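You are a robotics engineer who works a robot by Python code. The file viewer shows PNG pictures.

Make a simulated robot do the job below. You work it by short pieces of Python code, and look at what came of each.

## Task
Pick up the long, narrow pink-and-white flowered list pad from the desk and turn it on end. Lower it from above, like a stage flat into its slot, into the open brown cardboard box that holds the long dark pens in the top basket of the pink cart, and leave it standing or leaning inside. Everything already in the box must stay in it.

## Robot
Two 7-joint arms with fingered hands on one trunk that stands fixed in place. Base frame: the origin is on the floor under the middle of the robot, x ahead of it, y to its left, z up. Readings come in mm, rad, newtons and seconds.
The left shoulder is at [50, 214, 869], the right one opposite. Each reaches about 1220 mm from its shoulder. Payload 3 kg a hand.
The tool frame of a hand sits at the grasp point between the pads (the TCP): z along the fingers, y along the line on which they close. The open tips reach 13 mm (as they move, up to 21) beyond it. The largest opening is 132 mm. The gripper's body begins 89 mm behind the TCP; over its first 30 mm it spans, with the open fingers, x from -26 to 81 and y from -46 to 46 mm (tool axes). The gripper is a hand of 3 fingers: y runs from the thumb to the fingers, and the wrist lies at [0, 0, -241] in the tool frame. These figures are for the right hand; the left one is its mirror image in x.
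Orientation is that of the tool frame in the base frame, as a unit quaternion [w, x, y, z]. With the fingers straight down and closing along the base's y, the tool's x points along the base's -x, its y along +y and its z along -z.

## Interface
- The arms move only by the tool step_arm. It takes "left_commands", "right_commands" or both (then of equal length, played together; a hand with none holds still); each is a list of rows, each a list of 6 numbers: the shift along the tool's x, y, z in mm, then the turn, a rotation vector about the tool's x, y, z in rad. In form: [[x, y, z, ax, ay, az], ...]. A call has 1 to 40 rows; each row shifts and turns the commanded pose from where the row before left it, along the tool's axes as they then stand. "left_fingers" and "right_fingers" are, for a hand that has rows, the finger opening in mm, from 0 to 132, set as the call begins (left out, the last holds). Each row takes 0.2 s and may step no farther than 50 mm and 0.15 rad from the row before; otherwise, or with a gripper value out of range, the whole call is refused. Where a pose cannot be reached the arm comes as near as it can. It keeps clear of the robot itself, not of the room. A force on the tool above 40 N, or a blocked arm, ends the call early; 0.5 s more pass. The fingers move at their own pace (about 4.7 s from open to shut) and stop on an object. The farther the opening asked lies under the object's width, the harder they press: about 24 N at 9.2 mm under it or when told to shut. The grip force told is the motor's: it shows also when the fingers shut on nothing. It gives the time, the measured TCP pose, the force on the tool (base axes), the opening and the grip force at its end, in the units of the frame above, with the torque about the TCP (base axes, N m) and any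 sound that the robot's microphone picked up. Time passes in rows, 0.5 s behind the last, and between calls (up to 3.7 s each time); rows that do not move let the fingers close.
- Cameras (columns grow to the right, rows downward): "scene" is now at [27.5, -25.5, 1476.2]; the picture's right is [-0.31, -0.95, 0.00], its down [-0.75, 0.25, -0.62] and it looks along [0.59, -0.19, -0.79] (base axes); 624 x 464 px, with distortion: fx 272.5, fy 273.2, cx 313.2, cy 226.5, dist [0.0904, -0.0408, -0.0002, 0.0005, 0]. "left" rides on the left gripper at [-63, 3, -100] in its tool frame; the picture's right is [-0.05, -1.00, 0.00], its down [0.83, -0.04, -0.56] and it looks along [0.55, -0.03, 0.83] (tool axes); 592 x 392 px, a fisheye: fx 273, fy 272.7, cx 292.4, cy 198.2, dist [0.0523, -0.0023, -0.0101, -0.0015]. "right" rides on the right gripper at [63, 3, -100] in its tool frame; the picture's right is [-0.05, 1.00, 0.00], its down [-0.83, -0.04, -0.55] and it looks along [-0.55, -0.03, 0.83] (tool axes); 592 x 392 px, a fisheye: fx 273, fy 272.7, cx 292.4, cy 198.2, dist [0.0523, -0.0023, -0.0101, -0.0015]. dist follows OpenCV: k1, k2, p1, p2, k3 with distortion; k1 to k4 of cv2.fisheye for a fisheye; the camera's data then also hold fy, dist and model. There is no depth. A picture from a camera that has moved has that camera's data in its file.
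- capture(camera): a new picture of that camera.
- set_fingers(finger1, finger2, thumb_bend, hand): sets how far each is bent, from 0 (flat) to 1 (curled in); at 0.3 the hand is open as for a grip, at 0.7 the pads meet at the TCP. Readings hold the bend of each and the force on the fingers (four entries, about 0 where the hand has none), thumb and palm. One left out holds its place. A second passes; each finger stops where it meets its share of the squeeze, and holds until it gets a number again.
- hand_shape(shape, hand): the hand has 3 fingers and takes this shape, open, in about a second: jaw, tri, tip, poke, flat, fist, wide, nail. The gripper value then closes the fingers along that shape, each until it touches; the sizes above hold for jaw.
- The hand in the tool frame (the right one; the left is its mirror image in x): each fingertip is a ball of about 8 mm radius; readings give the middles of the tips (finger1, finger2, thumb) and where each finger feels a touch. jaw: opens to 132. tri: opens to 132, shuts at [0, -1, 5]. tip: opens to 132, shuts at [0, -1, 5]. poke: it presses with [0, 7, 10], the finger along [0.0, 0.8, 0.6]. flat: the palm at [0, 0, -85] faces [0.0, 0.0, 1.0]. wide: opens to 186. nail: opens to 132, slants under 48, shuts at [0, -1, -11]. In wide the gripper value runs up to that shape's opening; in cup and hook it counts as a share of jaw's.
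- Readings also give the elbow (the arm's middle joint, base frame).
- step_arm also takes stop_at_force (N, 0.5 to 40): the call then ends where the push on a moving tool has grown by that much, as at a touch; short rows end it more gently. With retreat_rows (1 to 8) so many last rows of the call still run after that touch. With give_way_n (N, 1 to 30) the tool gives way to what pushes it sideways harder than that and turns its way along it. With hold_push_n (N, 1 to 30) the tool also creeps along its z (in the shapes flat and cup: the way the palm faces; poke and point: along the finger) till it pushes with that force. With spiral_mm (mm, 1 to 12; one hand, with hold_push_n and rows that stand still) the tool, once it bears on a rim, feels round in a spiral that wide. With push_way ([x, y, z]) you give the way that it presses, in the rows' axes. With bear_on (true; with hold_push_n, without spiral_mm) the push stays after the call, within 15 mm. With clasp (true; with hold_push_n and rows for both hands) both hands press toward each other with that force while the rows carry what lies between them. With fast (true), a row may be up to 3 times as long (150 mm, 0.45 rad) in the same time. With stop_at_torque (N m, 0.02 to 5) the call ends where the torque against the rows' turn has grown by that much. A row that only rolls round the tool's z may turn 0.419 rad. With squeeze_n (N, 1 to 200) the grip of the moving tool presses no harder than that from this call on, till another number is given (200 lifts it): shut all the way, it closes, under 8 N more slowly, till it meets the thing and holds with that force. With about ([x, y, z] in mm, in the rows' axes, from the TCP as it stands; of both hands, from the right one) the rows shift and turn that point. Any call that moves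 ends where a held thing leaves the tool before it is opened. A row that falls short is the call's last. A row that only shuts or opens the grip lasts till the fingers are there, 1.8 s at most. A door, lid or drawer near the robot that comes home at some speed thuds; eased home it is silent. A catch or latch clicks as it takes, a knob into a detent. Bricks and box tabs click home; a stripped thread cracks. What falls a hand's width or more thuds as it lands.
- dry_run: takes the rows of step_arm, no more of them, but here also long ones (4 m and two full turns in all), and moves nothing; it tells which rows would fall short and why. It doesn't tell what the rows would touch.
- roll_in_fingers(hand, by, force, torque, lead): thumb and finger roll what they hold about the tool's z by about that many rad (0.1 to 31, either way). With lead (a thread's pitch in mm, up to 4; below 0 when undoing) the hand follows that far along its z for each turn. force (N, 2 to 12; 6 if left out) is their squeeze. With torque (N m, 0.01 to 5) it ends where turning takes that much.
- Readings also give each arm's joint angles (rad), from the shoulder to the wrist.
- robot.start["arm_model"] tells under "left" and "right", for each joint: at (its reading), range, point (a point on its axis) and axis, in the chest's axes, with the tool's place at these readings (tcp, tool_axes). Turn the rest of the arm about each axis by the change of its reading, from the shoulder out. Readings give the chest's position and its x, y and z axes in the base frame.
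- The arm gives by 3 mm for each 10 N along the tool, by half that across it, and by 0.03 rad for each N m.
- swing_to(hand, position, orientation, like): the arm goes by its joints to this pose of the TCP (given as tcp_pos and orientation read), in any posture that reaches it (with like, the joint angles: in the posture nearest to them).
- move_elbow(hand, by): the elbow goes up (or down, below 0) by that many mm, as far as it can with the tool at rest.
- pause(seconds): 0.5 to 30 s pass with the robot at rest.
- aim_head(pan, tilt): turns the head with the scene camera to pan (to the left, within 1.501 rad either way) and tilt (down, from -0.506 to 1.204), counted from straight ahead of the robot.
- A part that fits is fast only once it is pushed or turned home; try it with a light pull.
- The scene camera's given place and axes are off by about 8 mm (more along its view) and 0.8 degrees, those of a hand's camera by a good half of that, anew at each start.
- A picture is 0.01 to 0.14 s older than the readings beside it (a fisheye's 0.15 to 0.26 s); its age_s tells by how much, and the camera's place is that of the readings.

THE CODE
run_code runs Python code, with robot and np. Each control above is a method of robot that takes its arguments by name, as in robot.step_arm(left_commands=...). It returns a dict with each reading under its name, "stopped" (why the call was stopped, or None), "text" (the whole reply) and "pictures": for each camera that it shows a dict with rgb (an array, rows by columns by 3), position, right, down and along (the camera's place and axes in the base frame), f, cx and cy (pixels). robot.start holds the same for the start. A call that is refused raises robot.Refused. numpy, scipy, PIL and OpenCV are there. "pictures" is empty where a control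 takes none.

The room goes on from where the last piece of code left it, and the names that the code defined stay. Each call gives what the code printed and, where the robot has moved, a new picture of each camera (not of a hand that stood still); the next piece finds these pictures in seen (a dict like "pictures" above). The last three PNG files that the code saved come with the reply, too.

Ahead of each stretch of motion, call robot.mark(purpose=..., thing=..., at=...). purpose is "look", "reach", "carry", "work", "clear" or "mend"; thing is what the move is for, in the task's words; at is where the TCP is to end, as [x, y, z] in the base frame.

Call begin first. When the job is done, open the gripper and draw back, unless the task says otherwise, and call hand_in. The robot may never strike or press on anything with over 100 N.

Request:
begin()

```text
The code runs in /workdir/runs/start0.
clock: 0.0
left_tcp_pos: [630.2, -19.5, 992.7]
left_orientation: [0.0, 0.237, 0.971, 0.0]
left_wrist_force: [-0.1, -0.3, -1.0]
left_ft_torque: [0.0, 0.0, 0.0]
left_width: 131.7
left_finger_force: 0.1
left_shape: jaw
left_bend: [0.3, 0.3, 0.3]
left_finger forces: [0.0, 0.0, 0.0, 0.1, 0.1, 0.1]
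left_fingertips: [[-12.6, 73.8, 5.0], [12.3, 74.2, 4.8], [-0.3, -74.5, 4.0]]
left_joint angles: [-0.346, 0.215, -0.028, 0.265, 0.045, 0.48, 1.466]
left_elbow: [412.7, 67.4, 1364.1]
right_tcp_pos: [508.2, -578.3, 1068.9]
right_orientation: [-0.001, 0.238, 0.971, 0.0]
right_wrist_force: [0.0, -0.6, -0.2]
right_ft_torque: [-0.02, -0.03, 0.0]
right_width: 131.7
right_finger_force: 0.0
right_shape: jaw
right_bend: [0.3, 0.3, 0.3]
right_finger forces: [0.1, 0.1, 0.0, 0.0, 0.1, 0.1]
right_fingertips: [[11.6, 73.5, 5.0], [-11.5, 74.6, 4.8], [-0.2, -75.5, 5.0]]
right_joint angles: [0.346, 0.162, 0.216, 0.246, -0.379, 0.543, -1.674]
right_elbow: [301.3, -442.0, 1400.6]
chest position: [-0.4, 1.1, 952.9]
chest axes: [[1.0, 0.0, 0.0], [0.0, 1.0, 0.0], [0.0, 0.0, 1.0]]
head pan, tilt: [-0.318, 0.908]
at 0 s; pictures: scene, right, left
```

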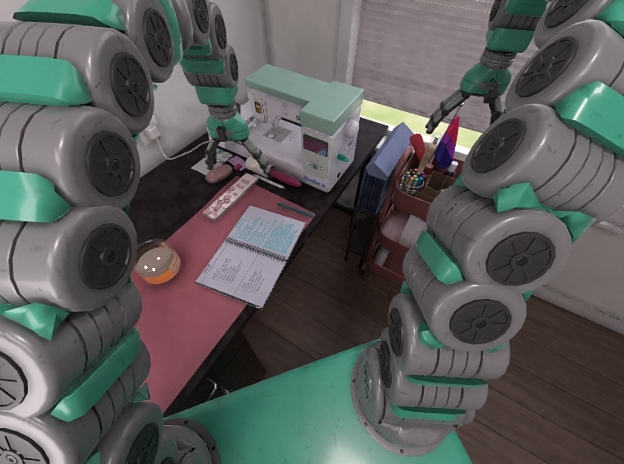

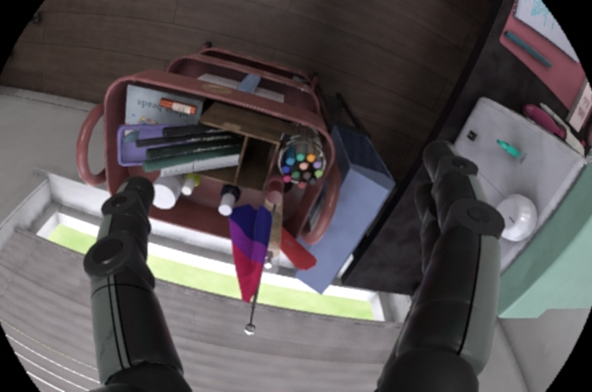

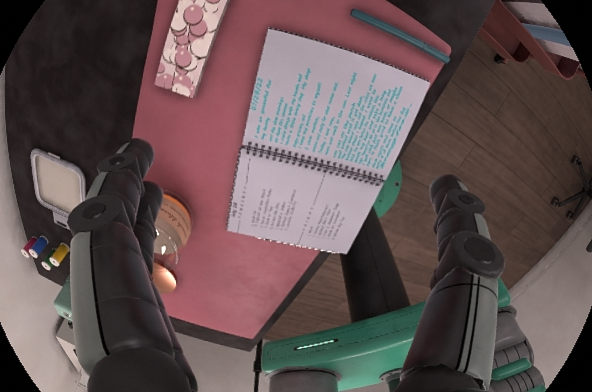

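```python
from PIL import Image
import cv2
S=robot.start
print(S.keys())
for k,p in S['pictures'].items():
    print(k,{a:b for a,b in p.items() if a!='rgb'})
print(S['arm_model'])
def crop(p,box,s,name):
    im=Image.fromarray(p['rgb'].astype(np.uint8)).crop(box)
    im=im.resize((int(im.width*s),int(im.height*s)),Image.BICUBIC); im.save(name)
P0=S['pictures']
crop(P0['scene'],(170,120,340,260),6,'a.png')
crop(P0['scene'],(340,90,500,290),5,'b.png')
crop(P0['right'],(70,30,370,280),4,'c.png')
```

```text
dict_keys(['stopped', 'text', 'clock', 'left_tcp_pos', 'left_orientation', 'left_wrist_force', 'left_ft_torque', 'left_width', 'left_finger_force', 'left_shape', 'left_bend', 'left_finger forces', 'left_fingertips', 'left_joint angles', 'left_elbow', 'right_tcp_pos', 'right_orientation', 'right_wrist_force', 'right_ft_torque', 'right_width', 'right_finger_force', 'right_shape', 'right_bend', 'right_finger forces', 'right_fingertips', 'right_joint angles', 'right_elbow', 'chest position', 'chest axes', 'head pan, tilt', 'pictures', 'arm_model'])
scene {'position': array([  27.5,  -25.5, 1476.2]), 'right': array([-0.3124, -0.95  ,  0.    ]), 'down': array([-0.7482,  0.246 , -0.6162]), 'along': array([ 0.5854, -0.1925, -0.7876]), 'f': 272.5, 'cx': 313.2, 'cy': 226.5, 'fy': 273.2, 'dist': array([ 0.0904, -0.0408, -0.0002,  0.0005,  0.    ]), 'model': 'radial', 'age_s': 0.044}
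right {'position': array([ 455.2, -546.3, 1170.8]), 'right': array([ 0.5069,  0.862 , -0.0014]), 'down': array([ 0.7176, -0.4211,  0.5547]), 'along': array([ 0.4777, -0.2821, -0.832 ]), 'f': 273.0, 'cx': 292.4, 'cy': 198.2, 'fy': 272.7, 'dist': array([ 0.0523, -0.0023, -0.0101, -0.0015]), 'model': 'fisheye', 'age_s': 0.173}
left {'position': array([ 685.9,  -45.6, 1092.6]), 'right': array([-4.136e-01, -9.105e-01,  3.000e-04]), 'down': array([-0.7571,  0.3442,  0.5553]), 'along': array([-0.5056,  0.2294, -0.8316]), 'f': 273.0, 'cx': 292.4, 'cy': 198.2, 'fy': 272.7, 'dist': array([ 0.0523, -0.0023, -0.0101, -0.0015]), 'model': 'fisheye', 'age_s': 0.205}
{'left': {'at': [-0.34488, 0.21398, -0.02827, 0.26529, 0.04573, 0.47927, 1.46555], 'range': [[-2.46091, 2.46091], [-0.41888, 0.64577], [-0.62832, 0.62832], [-0.29671, 0.64577], [-2.86234, 2.86234], [-0.68068, 0.68068], [-3.00197, 3.00197]], 'point': [[50.0, 213.8, -85.0], [94.7, 197.7, 143.0], [179.4, 165.0, 264.3], [409.3, 66.4, 410.7], [479.2, 39.1, 400.7], [629.9, -19.8, 281.2], [629.9, -19.8, 221.2]], 'axis': [[0.0, 0.0, 1.0], [1.0141, 2.8234, 0.0], [-1.5077, 0.5415, 1.1974], [1.4771, 3.7129, 0.1808], [-0.9232, 0.3608, 0.1327], [1.092, 2.7942, -0.0004], [-0.0001, 0.0002, 1.0]], 'slides': [False, False, False, False, False, False, False], 'tcp': [629.9, -19.9, 39.9], 'tool_axes': [[-0.888, 0.4598, -0.0001], [0.4598, 0.888, -0.0001], [0.0001, -0.0002, -1.0]]}, 'right': {'at': [0.34627, 0.16214, 0.21572, 0.24539, -0.37909, 0.54297, -1.67429], 'range': [[-2.46091, 2.46091], [-0.41888, 0.64577], [-0.62832, 0.62832], [-0.29671, 0.64577], [-2.86234, 2.86234], [-0.68068, 0.68068], [-3.00197, 3.00197]], 'point': [[50.0, -213.7, -85.0], [84.2, -226.1, 146.6], [144.6, -265.1, 279.0], [302.0, -442.9, 448.4], [365.2, -484.4, 452.8],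 [508.5, -578.5, 356.3], [508.5, -578.5, 296.3]], 'axis': [[0.0, 0.0, -1.0], [1.0184, 2.8219, 0.0], [1.6629, -0.6002, -0.9351], [1.9689, 3.1525, 1.4782], [0.8345, -0.5481, 0.0573], [1.6469, 2.5076, 0.0003], [-0.0004, 0.0004, -1.0]], 'slides': [False, False, False, False, False, False, False], 'tcp': [508.4, -578.4, 114.9], 'tool_axes': [[-0.8881, 0.4596, 0.0005], [0.4596, 0.8881, 0.0002], [-0.0004, 0.0004, -1.0]]}}
at 0 s; pictures: a.png, b.png, c.png
```

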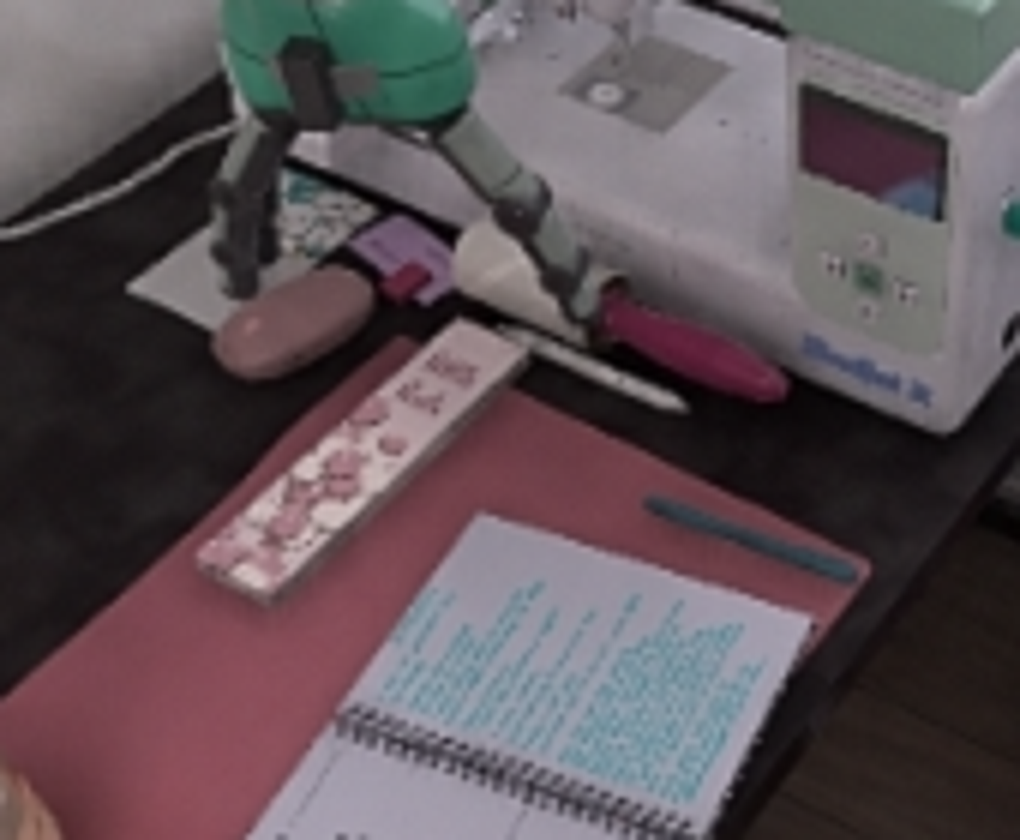

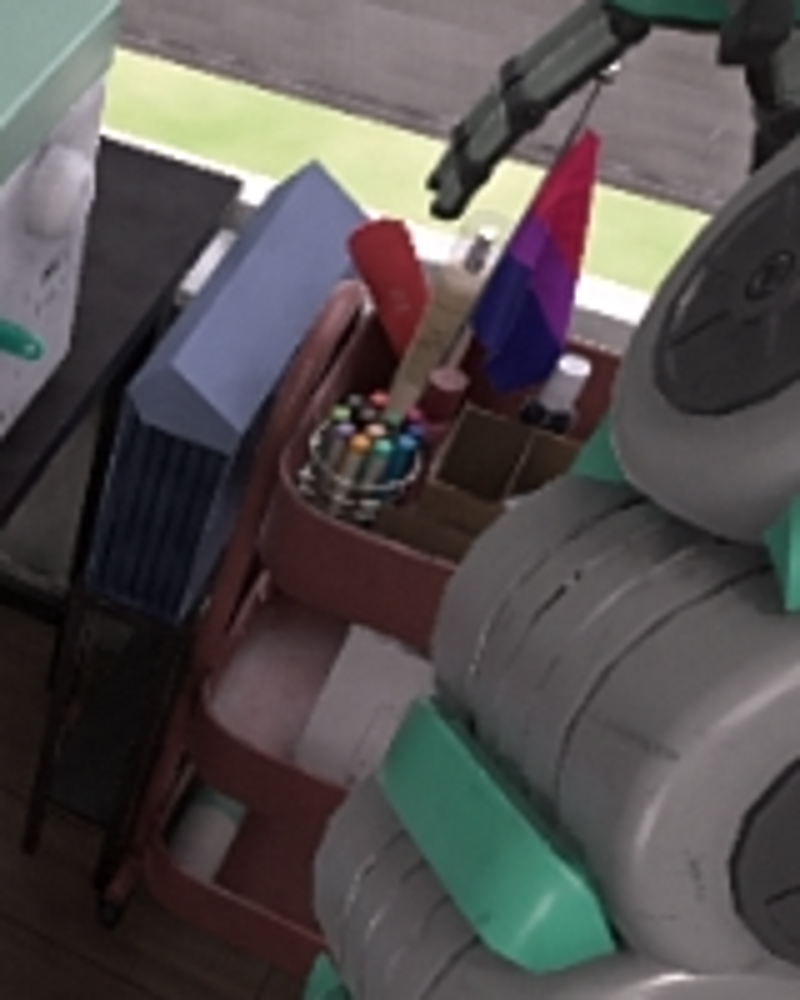

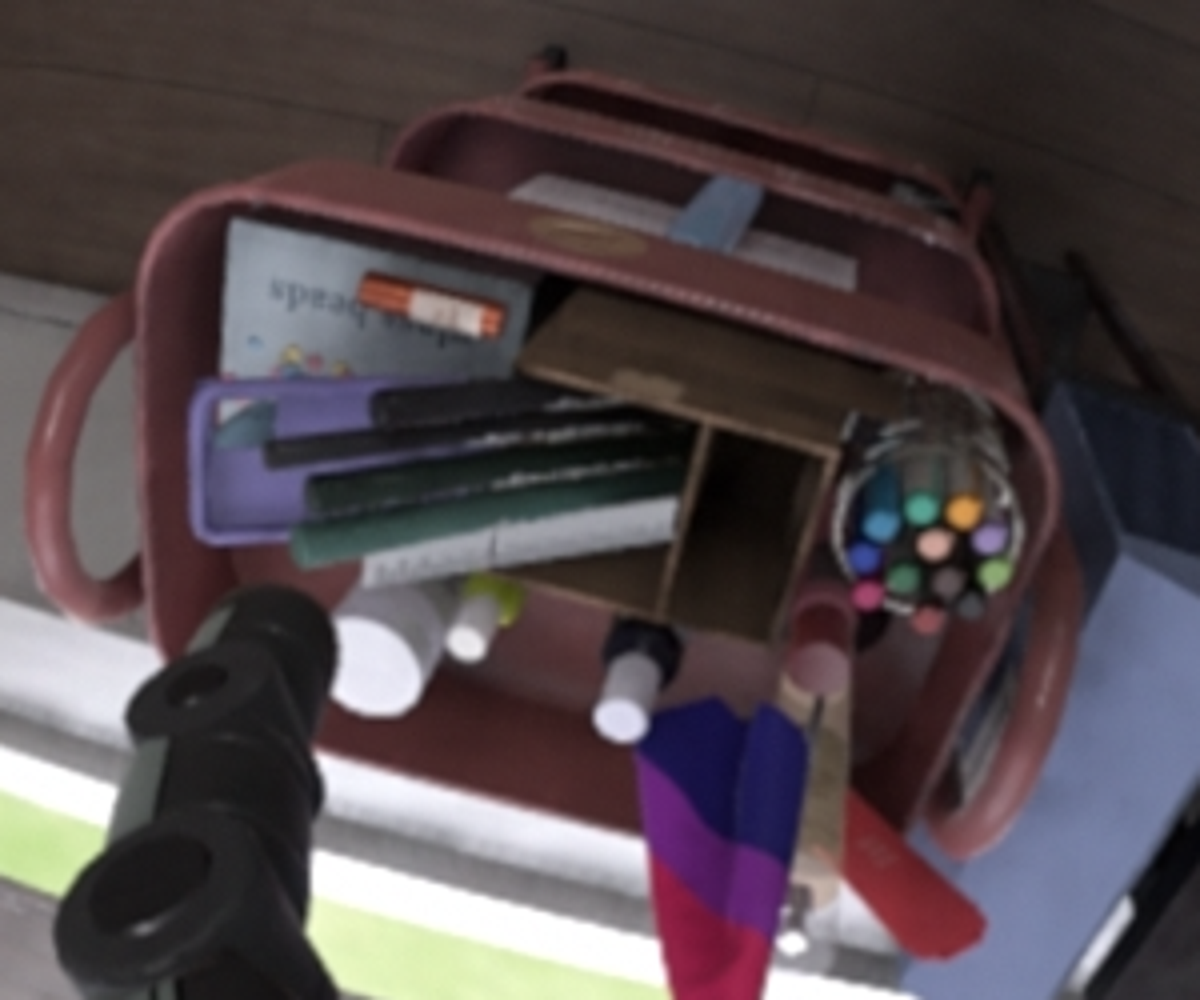

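```python
def Kof(p): return np.array([[p['f'],0,p['cx']],[0,p['fy'],p['cy']],[0,0,1.]])
def ray(p,uv):
    pts=np.array([[uv]],float)
    if p['model']=='fisheye': n=cv2.fisheye.undistortPoints(pts,Kof(p),np.array(p['dist'],float))[0,0]
    else: n=cv2.undistortPoints(pts,Kof(p),np.array(p['dist'],float))[0,0]
    d=n[0]*p['right']+n[1]*p['down']+p['along']
    return np.array(p['position'],float),d/np.linalg.norm(d)
def proj(p,X):
    X=np.atleast_2d(X).astype(float)-p['position']
    c=np.stack([X@p['right'],X@p['down'],X@p['along']],1)
    if p['model']=='fisheye':
        r=np.hypot(c[:,0],c[:,1]); th=np.arctan2(r,c[:,2]); k=p['dist']
        td=th*(1+k[0]*th**2+k[1]*th**4+k[2]*th**6+k[3]*th**8)
        return np.stack([p['cx']+p['f']*td*c[:,0]/r,p['cy']+p['fy']*td*c[:,1]/r],1)
    return cv2.projectPoints(c,np.zeros(3),np.zeros(3),Kof(p),np.array(p['dist'],float))[0][:,0]
def onz(p,uv,z):
    o,d=ray(p,uv); return o+d*(z-o[2])/d[2]
def tri(*obs):
    A=np.zeros((3,3));b=np.zeros(3);rs=[]
    for p,uv in obs:
        o,d=ray(p,uv);M=np.eye(3)-np.outer(d,d);A+=M;b+=M@o;rs.append((o,M))
    X=np.linalg.solve(A,b)
    return X.round(1),[round(float(np.linalg.norm(M@(X-o))),1) for o,M in rs]
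def cp(box,s,uv): return (box[0]+(uv[0]+.5)/s-.5, box[1]+(uv[1]+.5)/s-.5)
np.set_printoptions(suppress=True,precision=3)
crop(P0['left'],(130,0,300,130),6,'a.png')
crop(P0['right'],(470,0,592,170),6,'b.png')
sc,L,R=P0['scene'],P0['left'],P0['right']
A=lambda uv:cp((170,120),6,uv); B=lambda uv:cp((340,90),5,uv); C=lambda uv:cp((70,30),4,uv)
print('notebook',tri((sc,A((480,514))),(L,(268,27))))
print('notebook',tri((sc,A((812,620))),(L,(431,82))))
print('pad',tri((sc,A((197,555))),(L,(155,87))),tri((sc,A((266,593))),(L,(191,97))))
print('box',tri((sc,B((432,481))),(R,C((836,452)))),tri((sc,B((470,404))),(R,C((772,642)))),tri((sc,B((531,428))),(R,C((660,615)))),tri((sc,B((500,508))),(R,C((708,420)))))
print('flagtop',tri((sc,B((612,70))),(R,(250,329))))
```

```text
notebook (array([705.3, -21.2, 775.1]), [4.4, 4.4])
notebook (array([ 575.8, -179.2,  770.9]), [2.8, 2.8])
pad (array([711.5, 130. , 782. ]), [6.5, 6.5]) (array([677.2,  97.9, 777.6]), [6.5, 6.5])
box (array([ 584.9, -639.9,  784.4]), [7.0, 7.0]) (array([ 641.3, -705. ,  790.7]), [7.8, 7.8]) (array([ 608.1, -737.4,  787.2]), [8.9, 8.9]) (array([ 549.5, -674.3,  780.8]), [7.7, 7.7])
flagtop (array([ 695.9, -746.6, 1004.9]), [4.7, 4.7])
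at 0 s; pictures: a.png, b.png
```

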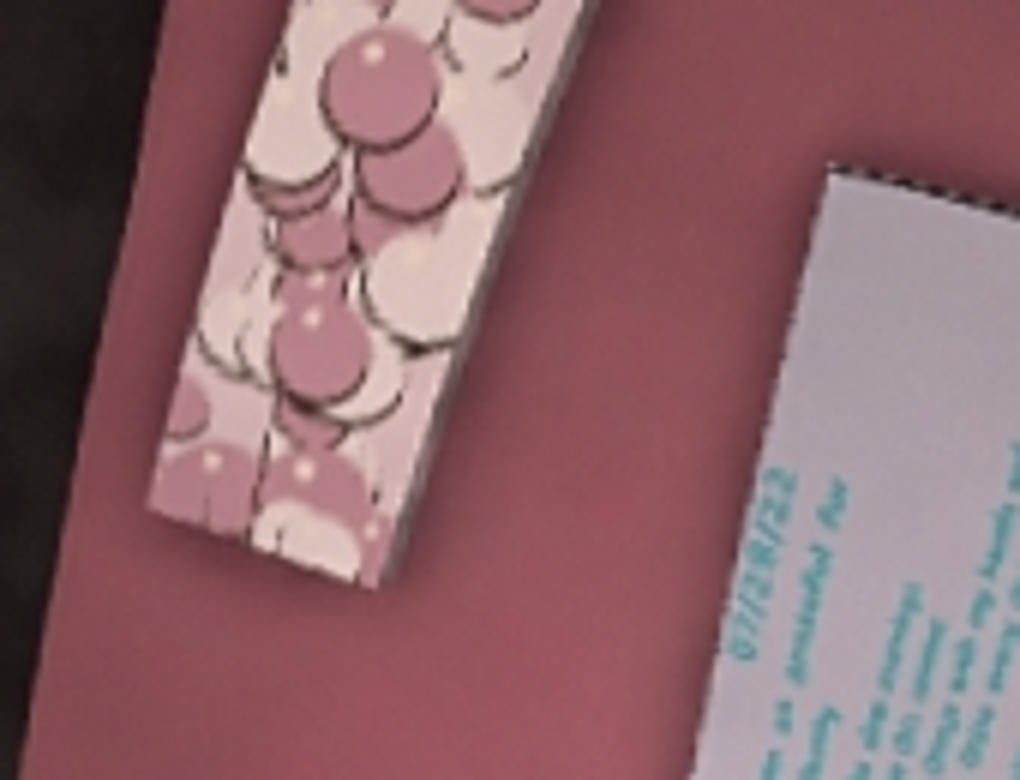

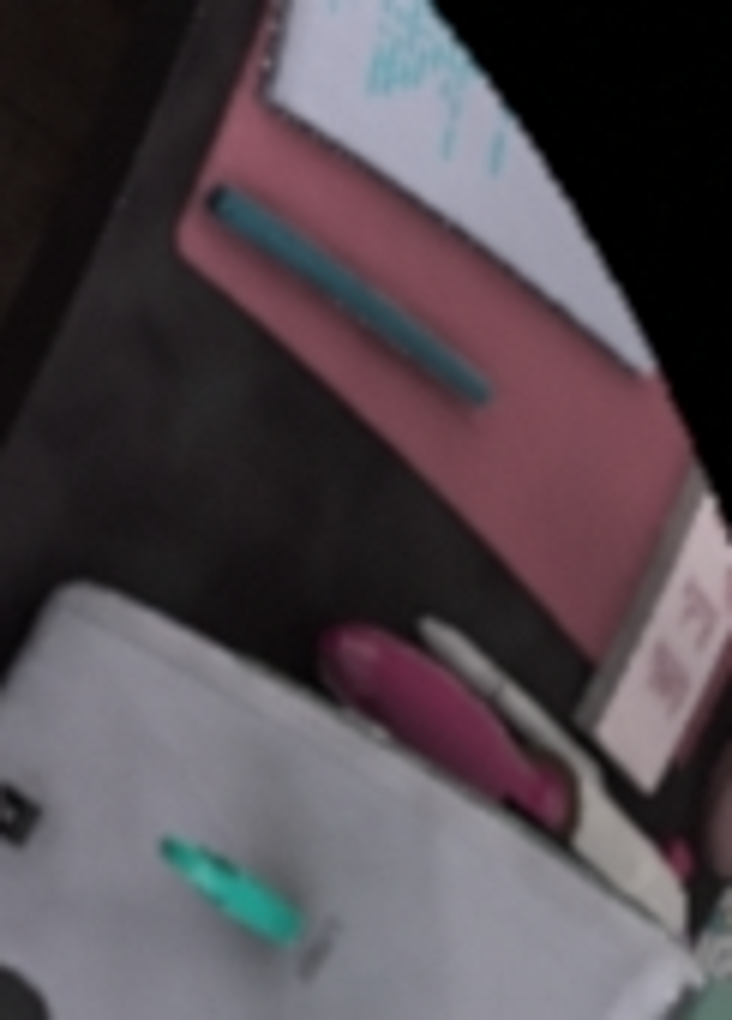

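```python
from scipy.spatial.transform import Rotation as Rot
def avg(cam,n=6):
    ps=[robot.capture(camera=cam)['pictures'][cam] for i in range(n)]
    p=dict(ps[-1]); p['rgb']=np.mean([q['rgb'].astype(float) for q in ps],0); return p
sc,L,R=avg('scene'),avg('left'),avg('right')
def crop(p,box,s,name,g=1.0,pts=None):
    a=(255*(np.clip(p['rgb'],0,255)/255.)**g).astype(np.uint8)
    im=Image.fromarray(a).crop(box)
    im=np.array(im.resize((int(im.width*s),int(im.height*s)),Image.LANCZOS))
    if pts is not None:
        for u,v in proj(p,pts):
            cv2.circle(im,(int(round((u-box[0]+.5)*s-.5)),int(round((v-box[1]+.5)*s-.5))),3,(0,255,0),-1)
    Image.fromarray(im).save(name)
crop(R,(130,80,340,230),6,'a.png',0.6)
crop(sc,(380,100,480,230),8,'b.png',0.6)
crop(sc,(0,0,624,464),2,'c.png',0.8)
```

```text
at 0 s; pictures: a.png, b.png, c.png
```

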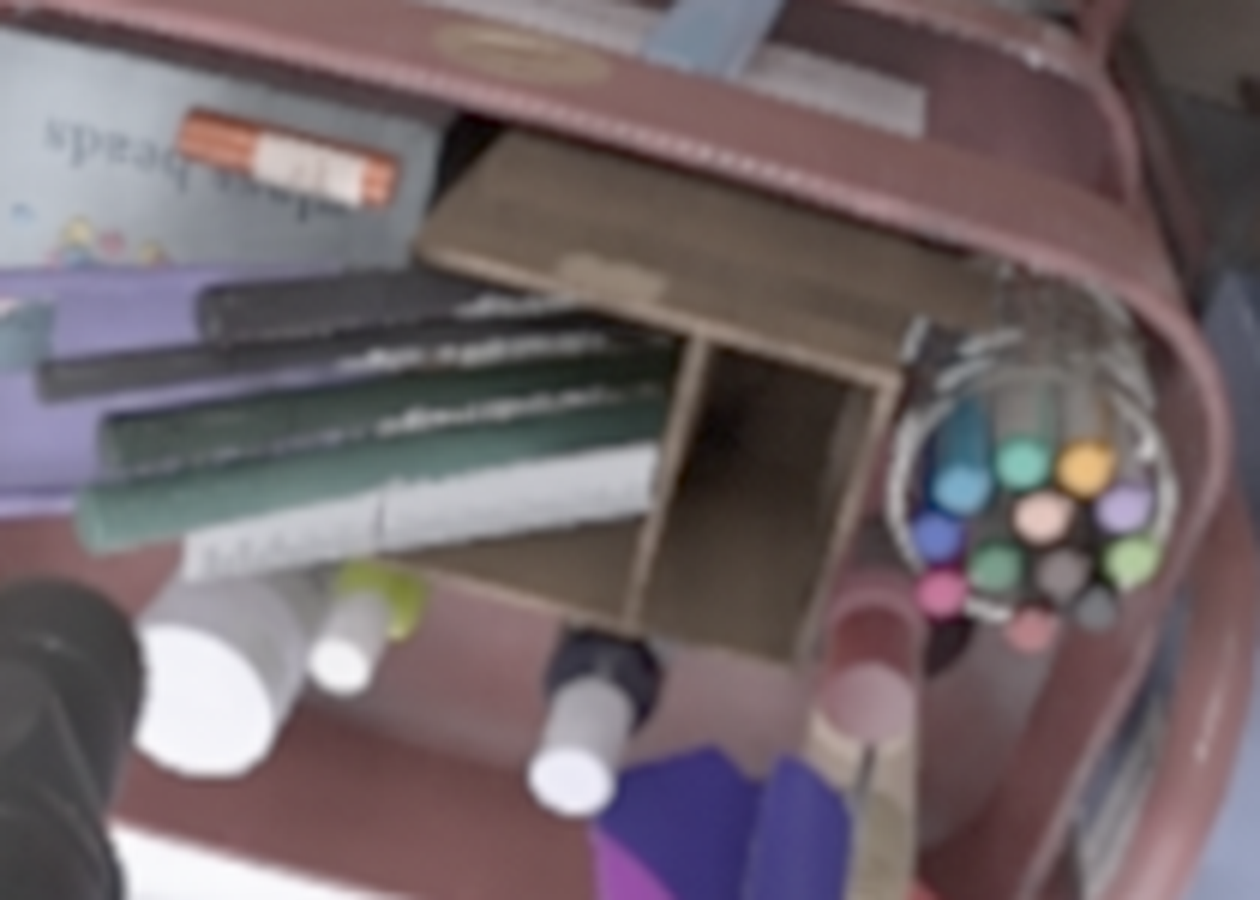

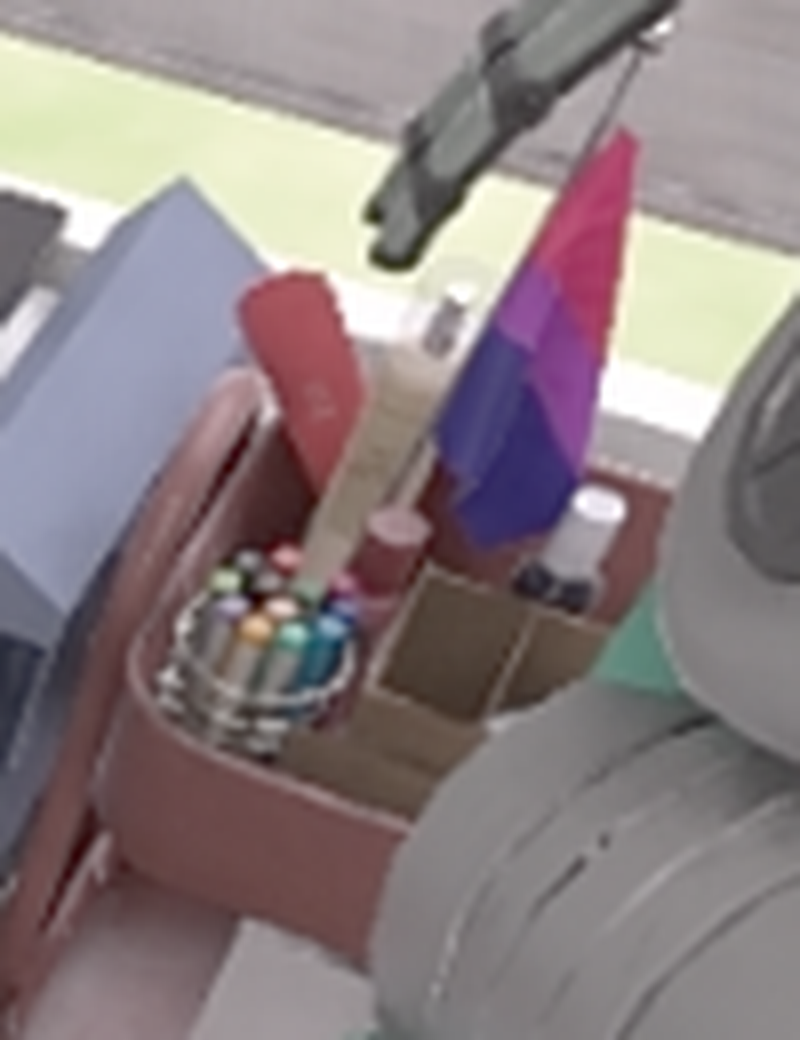

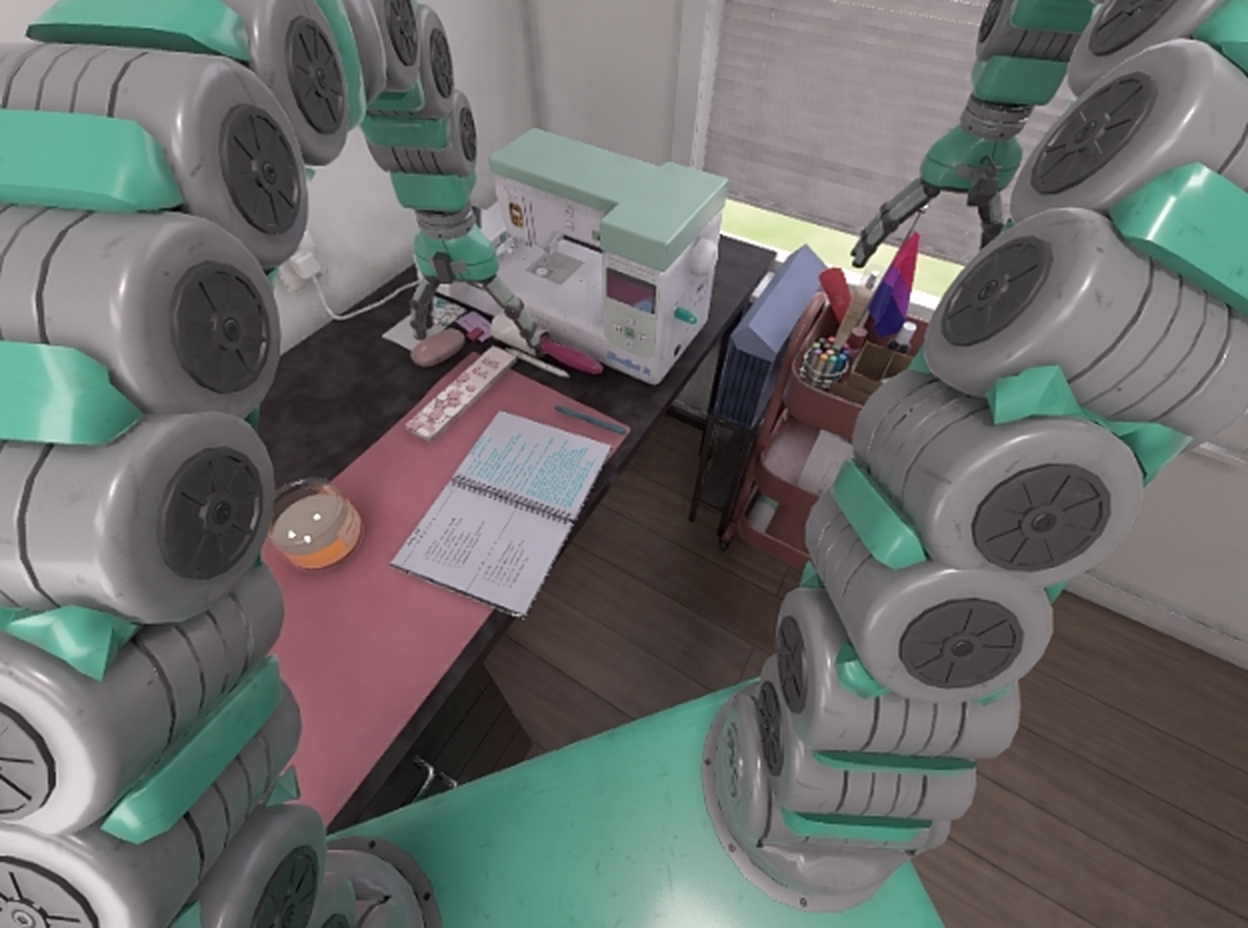

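```python
crop(L,(200,0,470,270),4,'a.png',0.8)
crop(sc,(180,140,330,320),7,'b.png',0.7)
def Rq(q): return Rot.from_quat([q[1],q[2],q[3],q[0]]).as_matrix()
def Q(Rm):
    q=Rot.from_matrix(Rm).as_quat(); return [q[3],q[0],q[1],q[2]]
def pose(r,h): return np.array(r[h+'_tcp_pos'],float),Rq(r[h+'_orientation'])
def tips(r,h):
    p,Rm=pose(r,h); return p+np.array(r[h+'_fingertips'])@Rm.T
print(proj(sc,tips(S,'left')),proj(sc,tips(S,'right')))
crop(R,(470,0,592,170),6,'c.png',0.7)
```

```text
[[215.818 164.694]
 [212.149 170.633]
 [267.92  173.742]] [[430.847 131.57 ]
 [429.669 126.346]
 [493.344 133.255]]
at 0 s; pictures: a.png, b.png, c.png
```

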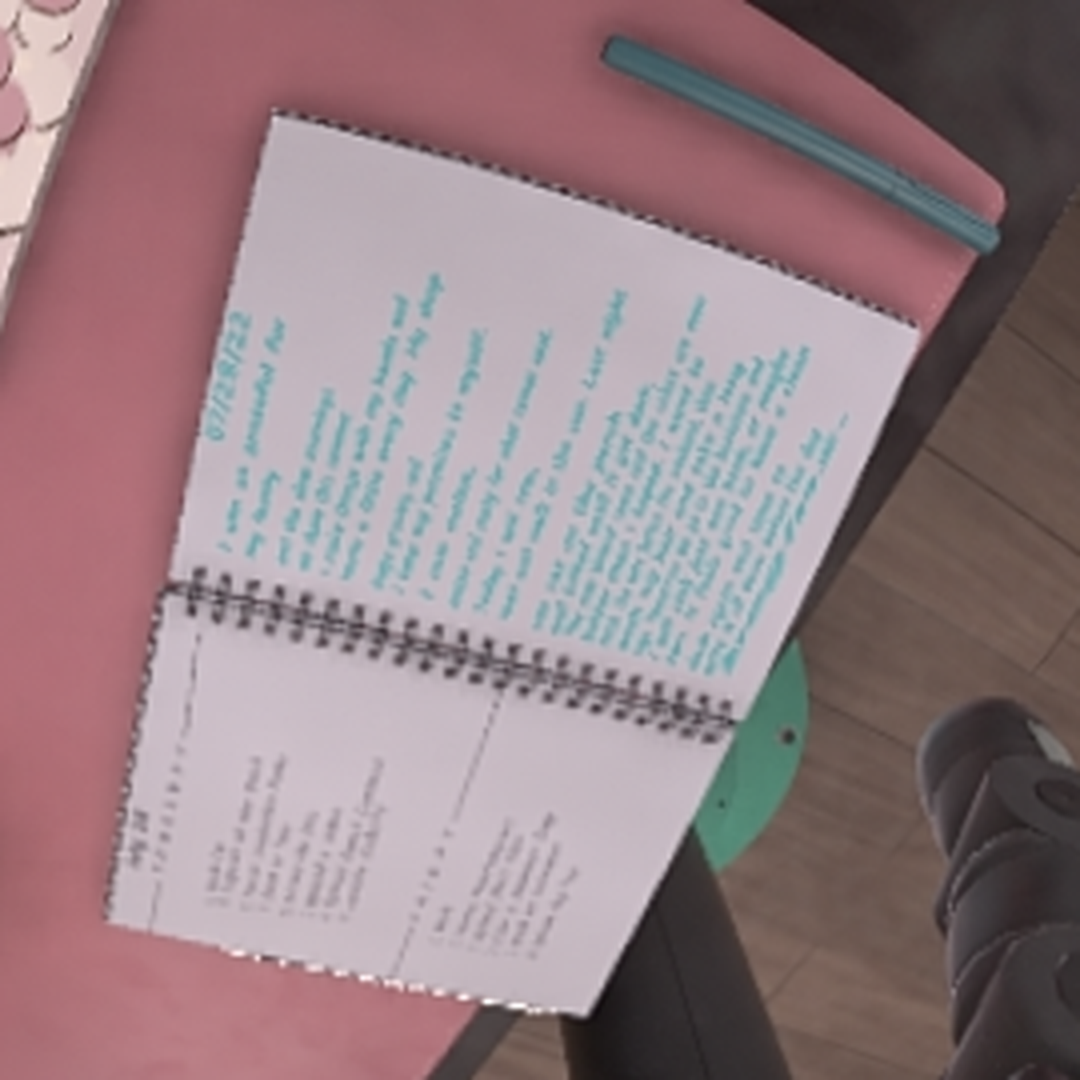

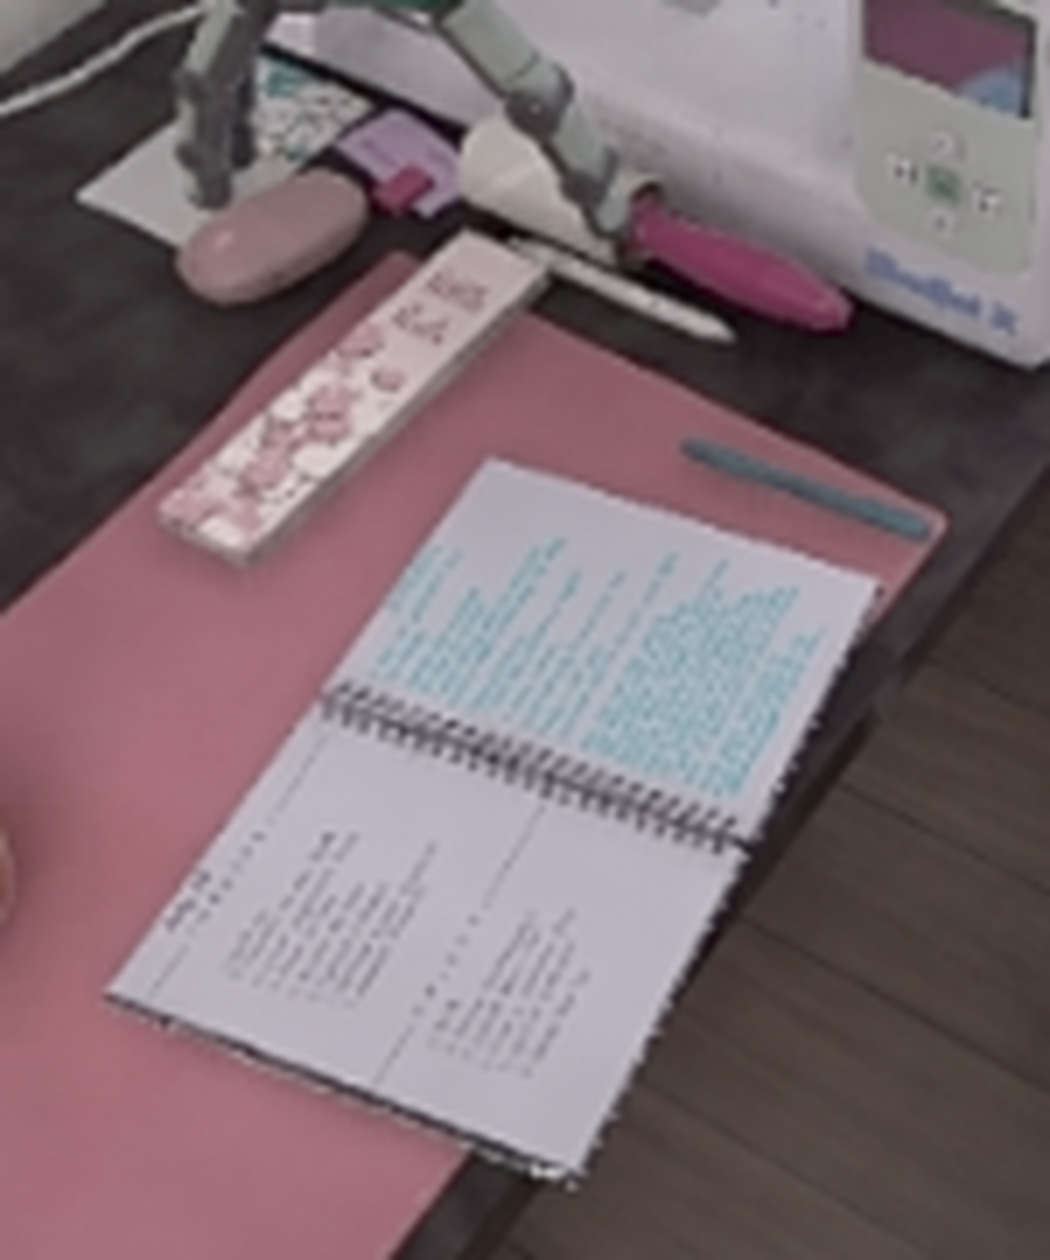

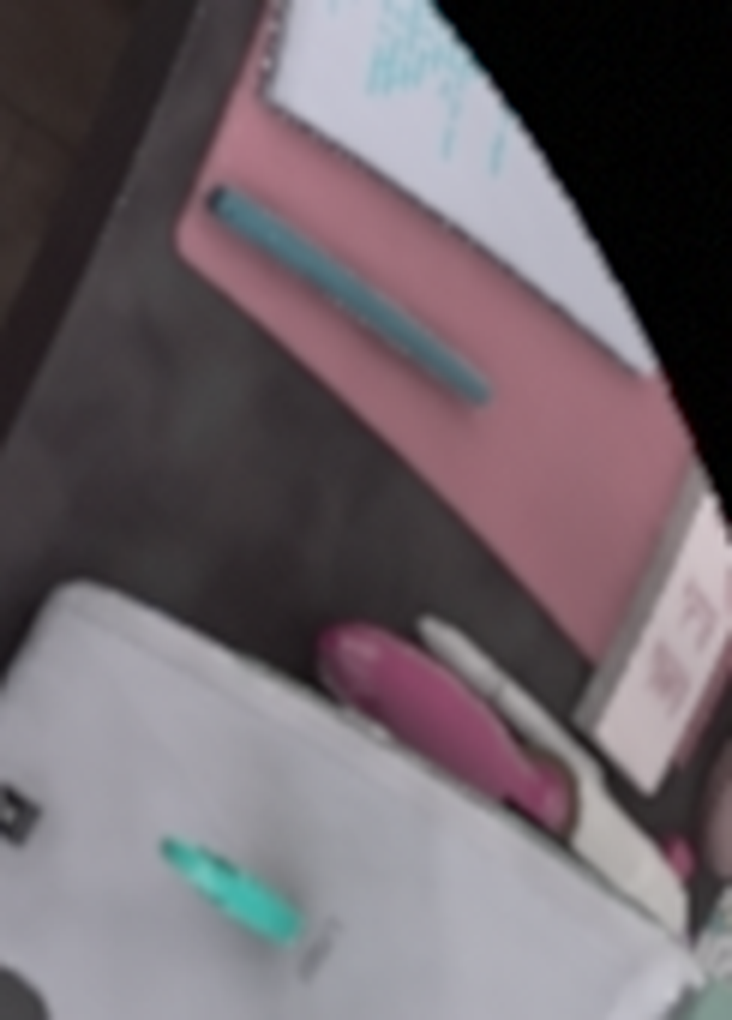

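```python
from scipy.optimize import least_squares
sc['cam']='scene';L['cam']='left';R['cam']='right'
def corr(p,e):
    M=np.stack([p['right'],p['down'],p['along']],1); q=dict(p)
    q['position']=p['position']+M@e[:3]; M2=M@Rot.from_rotvec(e[3:]).as_matrix()
    q['right'],q['down'],q['along']=M2.T; return q
OBS=[]
def add(p,box,s,d):
    for k,uv in d.items(): OBS.append((p,k,cp(box,s,uv)))
add(L,(200,0),4,dict(n1=(274,112),n2=(921,328),n3=(588,1014),n4=(108,921),n5=(168,585),n6=(741,724),t1=(438,275),t2=(621,290),t3=(701,294),pe1=(607,50),pe2=(995,241)))
add(L,(130,0),6,dict(pa=(146,510),pb=(377,590)))
add(sc,(180,140),7,dict(n1=(487,459),n2=(879,582),n3=(579,1172),n4=(105,993),n5=(321,694),n6=(754,848),t1=(563,538),t2=(675,552),t3=(720,560),pe1=(686,446),pe2=(927,528),pa=(157,511),pb=(240,553),pc=(547,265),pd=(465,230),wp=(737,338),lf2=(213,192)))
add(R,(470,0),6,dict(n1=(648,376),n2=(273,100),t2=(497,177),t3=(449,164),pe1=(487,398),pe2=(217,197),pc=(592,731),pd=(650,795),wp=(421,619)))
add(R,(130,80),6,dict(b1=(893,378),b2=(795,664),b3=(630,622),b4=(702,334),mo=(1086,467),mg=(1023,465),mr=(1030,630),mp=(941,594),ml=(1131,563),bt=(572,783),ft=(866,703)))
add(sc,(380,100),8,dict(b1=(367,686),b2=(428,568),b3=(530,609),b4=(483,730),mo=(257,627),mg=(293,636),mr=(287,556),mp=(343,585),ml=(226,580),bt=(598,503),ft=(398,524),flag=(655,35),rf1=(392,252),rf2=(381,210),fo=(186,177),fc=(624,127)))
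add(R,(0,0),1,dict(flag=(250,329),fo=(321,294),fc=(250,302)))
KNOWN=dict(lf2=tips(S,'left')[1],rf1=tips(S,'right')[0],rf2=tips(S,'right')[1])
SAMEZ=[['n1','n2','t1','t2','t3'],['n3','n4'],['pa','pb','pc','pd'],['b1','b4'],['b2','b3'],['pe1','pe2']]
cams=['scene','left','right']
def BA(verbose=True):
    global E,PT
    ids=sorted({k for _,k,_ in OBS})
    x0=[KNOWN[k] if k in KNOWN else tri(*[(p,uv) for p,kk,uv in OBS if kk==k])[0] for k in ids]
    def f(x):
        e={c:x[6*i:6*i+6] for i,c in enumerate(cams)}; X=dict(zip(ids,x[18:].reshape(-1,3)))
        r=[];cache={}
        for p,k,uv in OBS:
            if id(p) not in cache: cache[id(p)]=corr(p,e[p['cam']])
            r+=list((proj(cache[id(p)],X[k])[0]-uv)/0.5)
        for c in cams:
            g=1 if c=='scene' else .55
            r+=list(e[c][:3]/(g*np.array([4,4,7])))+list(e[c][3:]/(g*0.009))
        for k in KNOWN: r+=list((X[k]-KNOWN[k])/2.)
        for g in SAMEZ:
            z=np.array([X[k][2] for k in g]); r+=list((z-z.mean())/1.)
        return np.array(r)
    s=least_squares(f,np.r_[np.zeros(18),np.ravel(x0)],loss='soft_l1',f_scale=2,x_scale='jac')
    E={c:s.x[6*i:6*i+6] for i,c in enumerate(cams)}; PT=dict(zip(ids,s.x[18:].reshape(-1,3)))
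    sd=np.sqrt(np.diag(np.linalg.inv(s.jac.T@s.jac)))[18:].reshape(-1,3)
    if verbose:
        print(E,s.cost)
        for k,d in zip(ids,sd): print(k,PT[k].round(1),d.round(1),[np.linalg.norm(s.fun[2*i:2*i+2]*.5).round(1).item() for i,o in enumerate(OBS) if o[1]==k])
BA()
cc=lambda p:corr(p,E[p['cam']])
d=lambda a,b:np.linalg.norm(PT[a]-PT[b]).round(1)
print(d('pa','pb'),d('pc','pd'),d('pa','pd'),d('pb','pc'),d('b1','b2'),d('b1','b4'),d('b2','b3'))
```

```text
{'scene': array([-1.985, -3.082, -2.845, -0.013,  0.012, -0.008]), 'left': array([-0.815,  0.447, -1.313, -0.001,  0.   , -0.002]), 'right': array([ 0.254,  0.688, -0.41 , -0.013,  0.004,  0.001])} 18.45588311379219
b1 [ 588.1 -648.1  776.4] [2.7 2.8 4.2] [0.1, 0.3]
b2 [ 650.4 -720.5  773.4] [3.6 3.7 5.1] [0.1, 0.4]
b3 [ 613.9 -753.3  773.1] [3.3 4.  5.1] [0.2, 0.5]
b4 [ 551.7 -683.8  776. ] [2.6 3.  4.2] [0.2, 0.5]
bt [ 630.6 -778.   814.8] [4.1 5.3 6.3] [0.1, 0.1]
fc [ 668.6 -729.1  986.4] [8.  7.6 6.7] [0.3, 0.1]
flag [ 672.1 -727.3 1021.8] [9.9 9.  6.9] [0.1, 0.0]
fo [ 960.  -761.5  784.1] [9.8 5.7 7.5] [0.5, 0.3]
ft [ 656.9 -698.2  801.8] [3.9 3.7 5.5] [0.1, 0.3]
lf2 [653.5  51.1 987.8] [1.8 1.7 1.7] [0.1]
mg [ 624.5 -630.3  781.8] [3.1 2.7 4.7] [0.1, 0.2]
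ml [ 664.2 -618.9  784. ] [3.4 2.7 4.8] [0.1, 0.2]
mo [ 632.3 -615.7  784.4] [3.1 2.6 4.6] [0.0, 0.1]
mp [ 646.6 -668.7  783.3] [3.5 3.2 5.2] [0.1, 0.2]
mr [ 667.8 -652.5  786.1] [3.7 3.  5.1] [0.1, 0.3]
n1 [705.5 -23.  758.7] [2.5 1.8 3.2] [0.3, 0.5, 0.3]
n2 [ 572.6 -185.9  758. ] [2.1 1.7 3. ] [0.2, 0.3, 0.3]
n3 [332.7   9.5 754.2] [2.4 2.1 3.5] [0.0, 0.0]
n4 [466.4 174.8 754.1] [2.4 2.7 3.5] [0.1, 0.2]
n5 [586.3  75.1 757.7] [2.3 2.2 3.6] [0.0, 0.1]
n6 [450.8 -89.6 753.1] [2.2 1.8 3.4] [0.3, 0.6]
pa [714.2 134.3 763.5] [2.7 2.7 3.6] [0.1, 0.4]
pb [673.6  98.  763.7] [2.5 2.4 3.5] [0.2, 0.5]
pc [825.3 -77.9 763.6] [3.3 2.4 3.6] [0.6, 0.4]
pd [867.7 -40.5 763.7] [3.5 2.5 3.6] [0.1, 0.1]
pe1 [ 685.7 -117.6  758.1] [2.4 1.7 3.1] [0.2, 0.4, 0.5]
pe2 [ 593.1 -218.6  758.6] [2.2 1.7 2.9] [0.1, 0.7, 0.2]
rf1 [ 531.2 -508.  1063.3] [1.7 1.6 1.6] [0.2]
rf2 [ 552.4 -517.3 1063.3] [1.7 1.6 1.6] [0.1]
t1 [642.2 -46.4 759.1] [2.3 1.8 3.1] [0.1, 0.3]
t2 [617.4 -95.3 759.7] [2.2 1.7 3.1] [0.0, 0.4, 0.4]
t3 [ 607.7 -117.8  759.6] [2.2 1.7 3. ] [0.3, 0.6, 0.5]
wp [ 750.9 -162.7  756.9] [3.1 2.2 3.7] [0.2, 0.1]
54.5 56.5 232.6 232.3 95.6 50.9 49.0
at 0 s; pictures: none, as the robot has not moved
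```

```python
Rc=cc(R)
RB=lambda uv:cp((130,80),6,uv)
tl=onz(Rc,RB((415,250)),776); print('tl',tl)
for z in (660,670,680,690,700,720): print(z,onz(Rc,RB((505,132)),z),onz(Rc,RB((990,265)),z))
for z in (790,810,830,850): print('pens',z,onz(Rc,RB((45,385)),z),onz(Rc,RB((85,520)),z))
def az(a): a=np.radians(a); return np.array([np.cos(a),np.sin(a),0])
def frame(z,y):
    z=np.array(z,float);z/=np.linalg.norm(z);y=np.array(y,float);y-=z*(y@z);y/=np.linalg.norm(y)
    return np.stack([np.cross(y,z),y,z],1)
def rows_of(p,Rm,poses):
    out=[]
    for q,Rn in poses:
        q=np.array(q,float)
        out.append([float(v) for v in np.r_[Rm.T@(q-p),Rot.from_matrix(Rm.T@Rn).as_rotvec()]]); p,Rm=q,Rn
    return out
def dry(h,poses,r=None):
    r=r or S
    o=robot.dry_run(**{h+'_commands':rows_of(*pose(r,h),poses)}); print(o['text']); return o
dn=np.array([0,0,-1.])
o=dry('right',[((714,93,900),frame(dn,az(41))),((714,93,765),frame(dn,az(41)))]); print(o.keys())
o=dry('right',[((601,-701,1030),frame(az(41),az(131))),((601,-701,885),frame(az(41),az(131)))])
o=dry('right',[((601,-701,1030),frame(az(41),az(-49))),((601,-701,885),frame(az(41),az(-49)))])
o=dry('right',[((601,-701,1030),frame(dn,az(41))),((601,-701,885),frame(dn,az(41)))])
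o=dry('left',[((601,-701,1030),frame(az(-49),az(41))),((601,-701,885),frame(az(-49),az(41)))])
```

```text
tl [ 492.319 -734.13   776.   ]
660 [ 488.121 -738.69   660.   ] [ 608.955 -629.755  660.   ]
670 [ 487.486 -734.928  670.   ] [ 605.957 -628.122  670.   ]
680 [ 486.851 -731.166  680.   ] [ 602.96 -626.49  680.  ]
690 [ 486.215 -727.404  690.   ] [ 599.962 -624.858  690.   ]
700 [ 485.58  -723.642  700.   ] [ 596.965 -623.225  700.   ]
720 [ 484.31  -716.118  720.   ] [ 590.97 -619.96  720.  ]
pens 790 [ 459.149 -842.189  790.   ] [ 495.922 -862.735  790.   ]
pens 810 [ 458.964 -826.676  810.   ] [ 493.81  -846.145  810.   ]
pens 830 [ 458.78  -811.162  830.   ] [ 491.697 -829.554  830.   ]
pens 850 [ 458.595 -795.649  850.   ] [ 489.585 -812.964  850.   ]
right hand would fall short: row 1, 2 (row 1: the arm would meet the other arm; short by 226.0 mm and 0.122 rad; no clear posture reaches the last pose from here; it does with the tool turned by [-0.175, 0.192, 0.0] rad about the base axes)
right fingertips at the last pose, as now bent (base frame): [[760.0, 151.0, 760.0], [776.0, 133.0, 760.0], [656.0, 44.0, 761.0]]
dict_keys(['stopped', 'text', 'right hand would fall short', 'right fingertips at the last pose, as now bent (base frame)', 'pictures'])
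right hand would fall short: row 1, 2 (row 1: joint 3, 7 at its end (1 is at the shoulder); short by 54.0 mm and 0.628 rad; another posture of the arm reaches the last pose)
right fingertips at the last pose, as now bent (base frame): [[557.0, -642.0, 873.0], [557.0, -642.0, 897.0], [654.0, -755.0, 885.0]]
right hand would fall short: row 1, 2 (row 1: joint 6 at its end (1 is at the shoulder); short by 128.0 mm and 1.885 rad; another posture of the arm reaches the last pose)
right fingertips at the last pose, as now bent (base frame): [[654.0, -753.0, 897.0], [654.0, -753.0, 873.0], [556.0, -642.0, 885.0]]
every row is in reach
right fingertips at the last pose, as now bent (base frame): [[650.0, -643.0, 880.0], [665.0, -661.0, 880.0], [545.0, -750.0, 881.0]]
left hand would fall short: row 2 (row 2: joint 2, 7 at its end (1 is at the shoulder); short by 34.0 mm and 0.0 rad; another posture of the arm reaches the last pose)
left fingertips at the last pose, as now bent (base frame): [[661.0, -657.0, 898.0], [661.0, -657.0, 874.0], [548.0, -754.0, 886.0]]
at 0 s; pictures: scene
```

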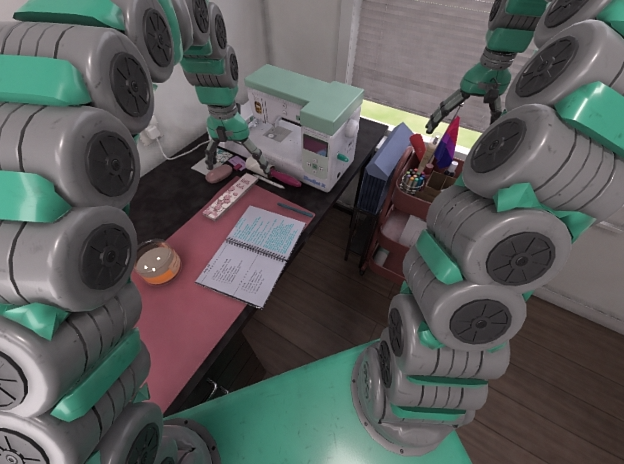

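```python
AM=S['arm_model']; CH=np.array(S['chest position'])
def fk(h,q,full=False):
    m=AM[h]; Rm=np.eye(3); t=np.zeros(3); pts=[]
    for i in range(7):
        p=np.array(m['point'][i]); pts.append(Rm@p+t+CH)
        Ri=Rot.from_rotvec(np.array(m['axis'][i])*(q[i]-m['at'][i])).as_matrix()
        t=t+Rm@(p-Ri@p); Rm=Rm@Ri
    P=Rm@np.array(m['tcp'])+t+CH; T=Rm@np.array(m['tool_axes']).T
    return (P,T,np.array(pts)) if full else (P,T)
def ik(h,p,Rm,q0,w=1.0):
    rg=np.array(AM[h]['range']); g=np.linalg.norm(AM[h]['axis'],axis=1)
    def f(q):
        P,T=fk(h,q); return np.r_[P-p,300*Rot.from_matrix(T.T@Rm).as_rotvec(),w*(q-q0)*g]
    s=least_squares(f,np.clip(q0,rg[:,0]+1e-3,rg[:,1]-1e-3),bounds=(rg[:,0],rg[:,1]))
    return s.x,np.linalg.norm(s.fun[:6])
rng=np.random.default_rng(0)
def sols(h,p,Rm,n=14):
    rg=np.array(AM[h]['range']); out=[]
    for i in range(n):
        q0=rng.uniform(rg[:,0],rg[:,1]); q0[0]*=.3; q0[1]=.25;q0[3]=.25
        q,e=ik(h,np.array(p,float),Rm,q0)
        if e<2: out.append(q)
    for q in sorted(out,key=lambda q:(q[5]>0,q[2])): print('  ',q.round(2),fk(h,q,True)[2][3].round())
for nm,p,Rm in [('grasp',(714,93,765),frame(dn,az(41))),('grasp flipped',(714,93,765),frame(dn,az(-139))),('place',(595,-694,880),frame(az(41),az(-49))),('above',(595,-694,1020),frame(az(41),az(-49))),('place other side',(595,-694,880),frame(az(-139),az(131)))]:
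    print(nm); sols('right',p,Rm)
crop(R,(200,160,330,345),6,'a.png',0.6)
```

```text
grasp
   [-0.51  0.49  0.04 -0.04 -0.01  0.61 -0.28] [ 475.  -17. 1043.]
   [-0.51  0.48  0.04 -0.04 -0.01  0.61 -0.28] [ 475.  -17. 1044.]
   [-0.51  0.49  0.04 -0.04 -0.01  0.61 -0.29] [ 475.  -17. 1043.]
   [-0.52  0.49  0.04 -0.04 -0.01  0.61 -0.29] [ 475.  -17. 1043.]
   [-0.52  0.49  0.04 -0.04 -0.01  0.61 -0.29] [ 475.  -17. 1044.]
   [-0.52  0.49  0.05 -0.04 -0.01  0.61 -0.29] [ 475.  -16. 1044.]
   [-0.52  0.49  0.05 -0.04 -0.01  0.61 -0.29] [ 474.  -16. 1043.]
grasp flipped
   [-0.51  0.49  0.04 -0.04 -0.01  0.61  2.86] [ 475.  -17. 1044.]
   [-0.51  0.48  0.04 -0.04 -0.01  0.61  2.86] [ 475.  -17. 1044.]
   [-0.52  0.49  0.04 -0.04 -0.01  0.61  2.85] [ 475.  -16. 1043.]
   [-0.52  0.48  0.05 -0.04 -0.01  0.61  2.85] [ 475.  -16. 1044.]
   [-0.52  0.49  0.05 -0.04 -0.01  0.61  2.85] [ 474.  -16. 1043.]
place
above
place other side
at 0 s; pictures: a.png
```

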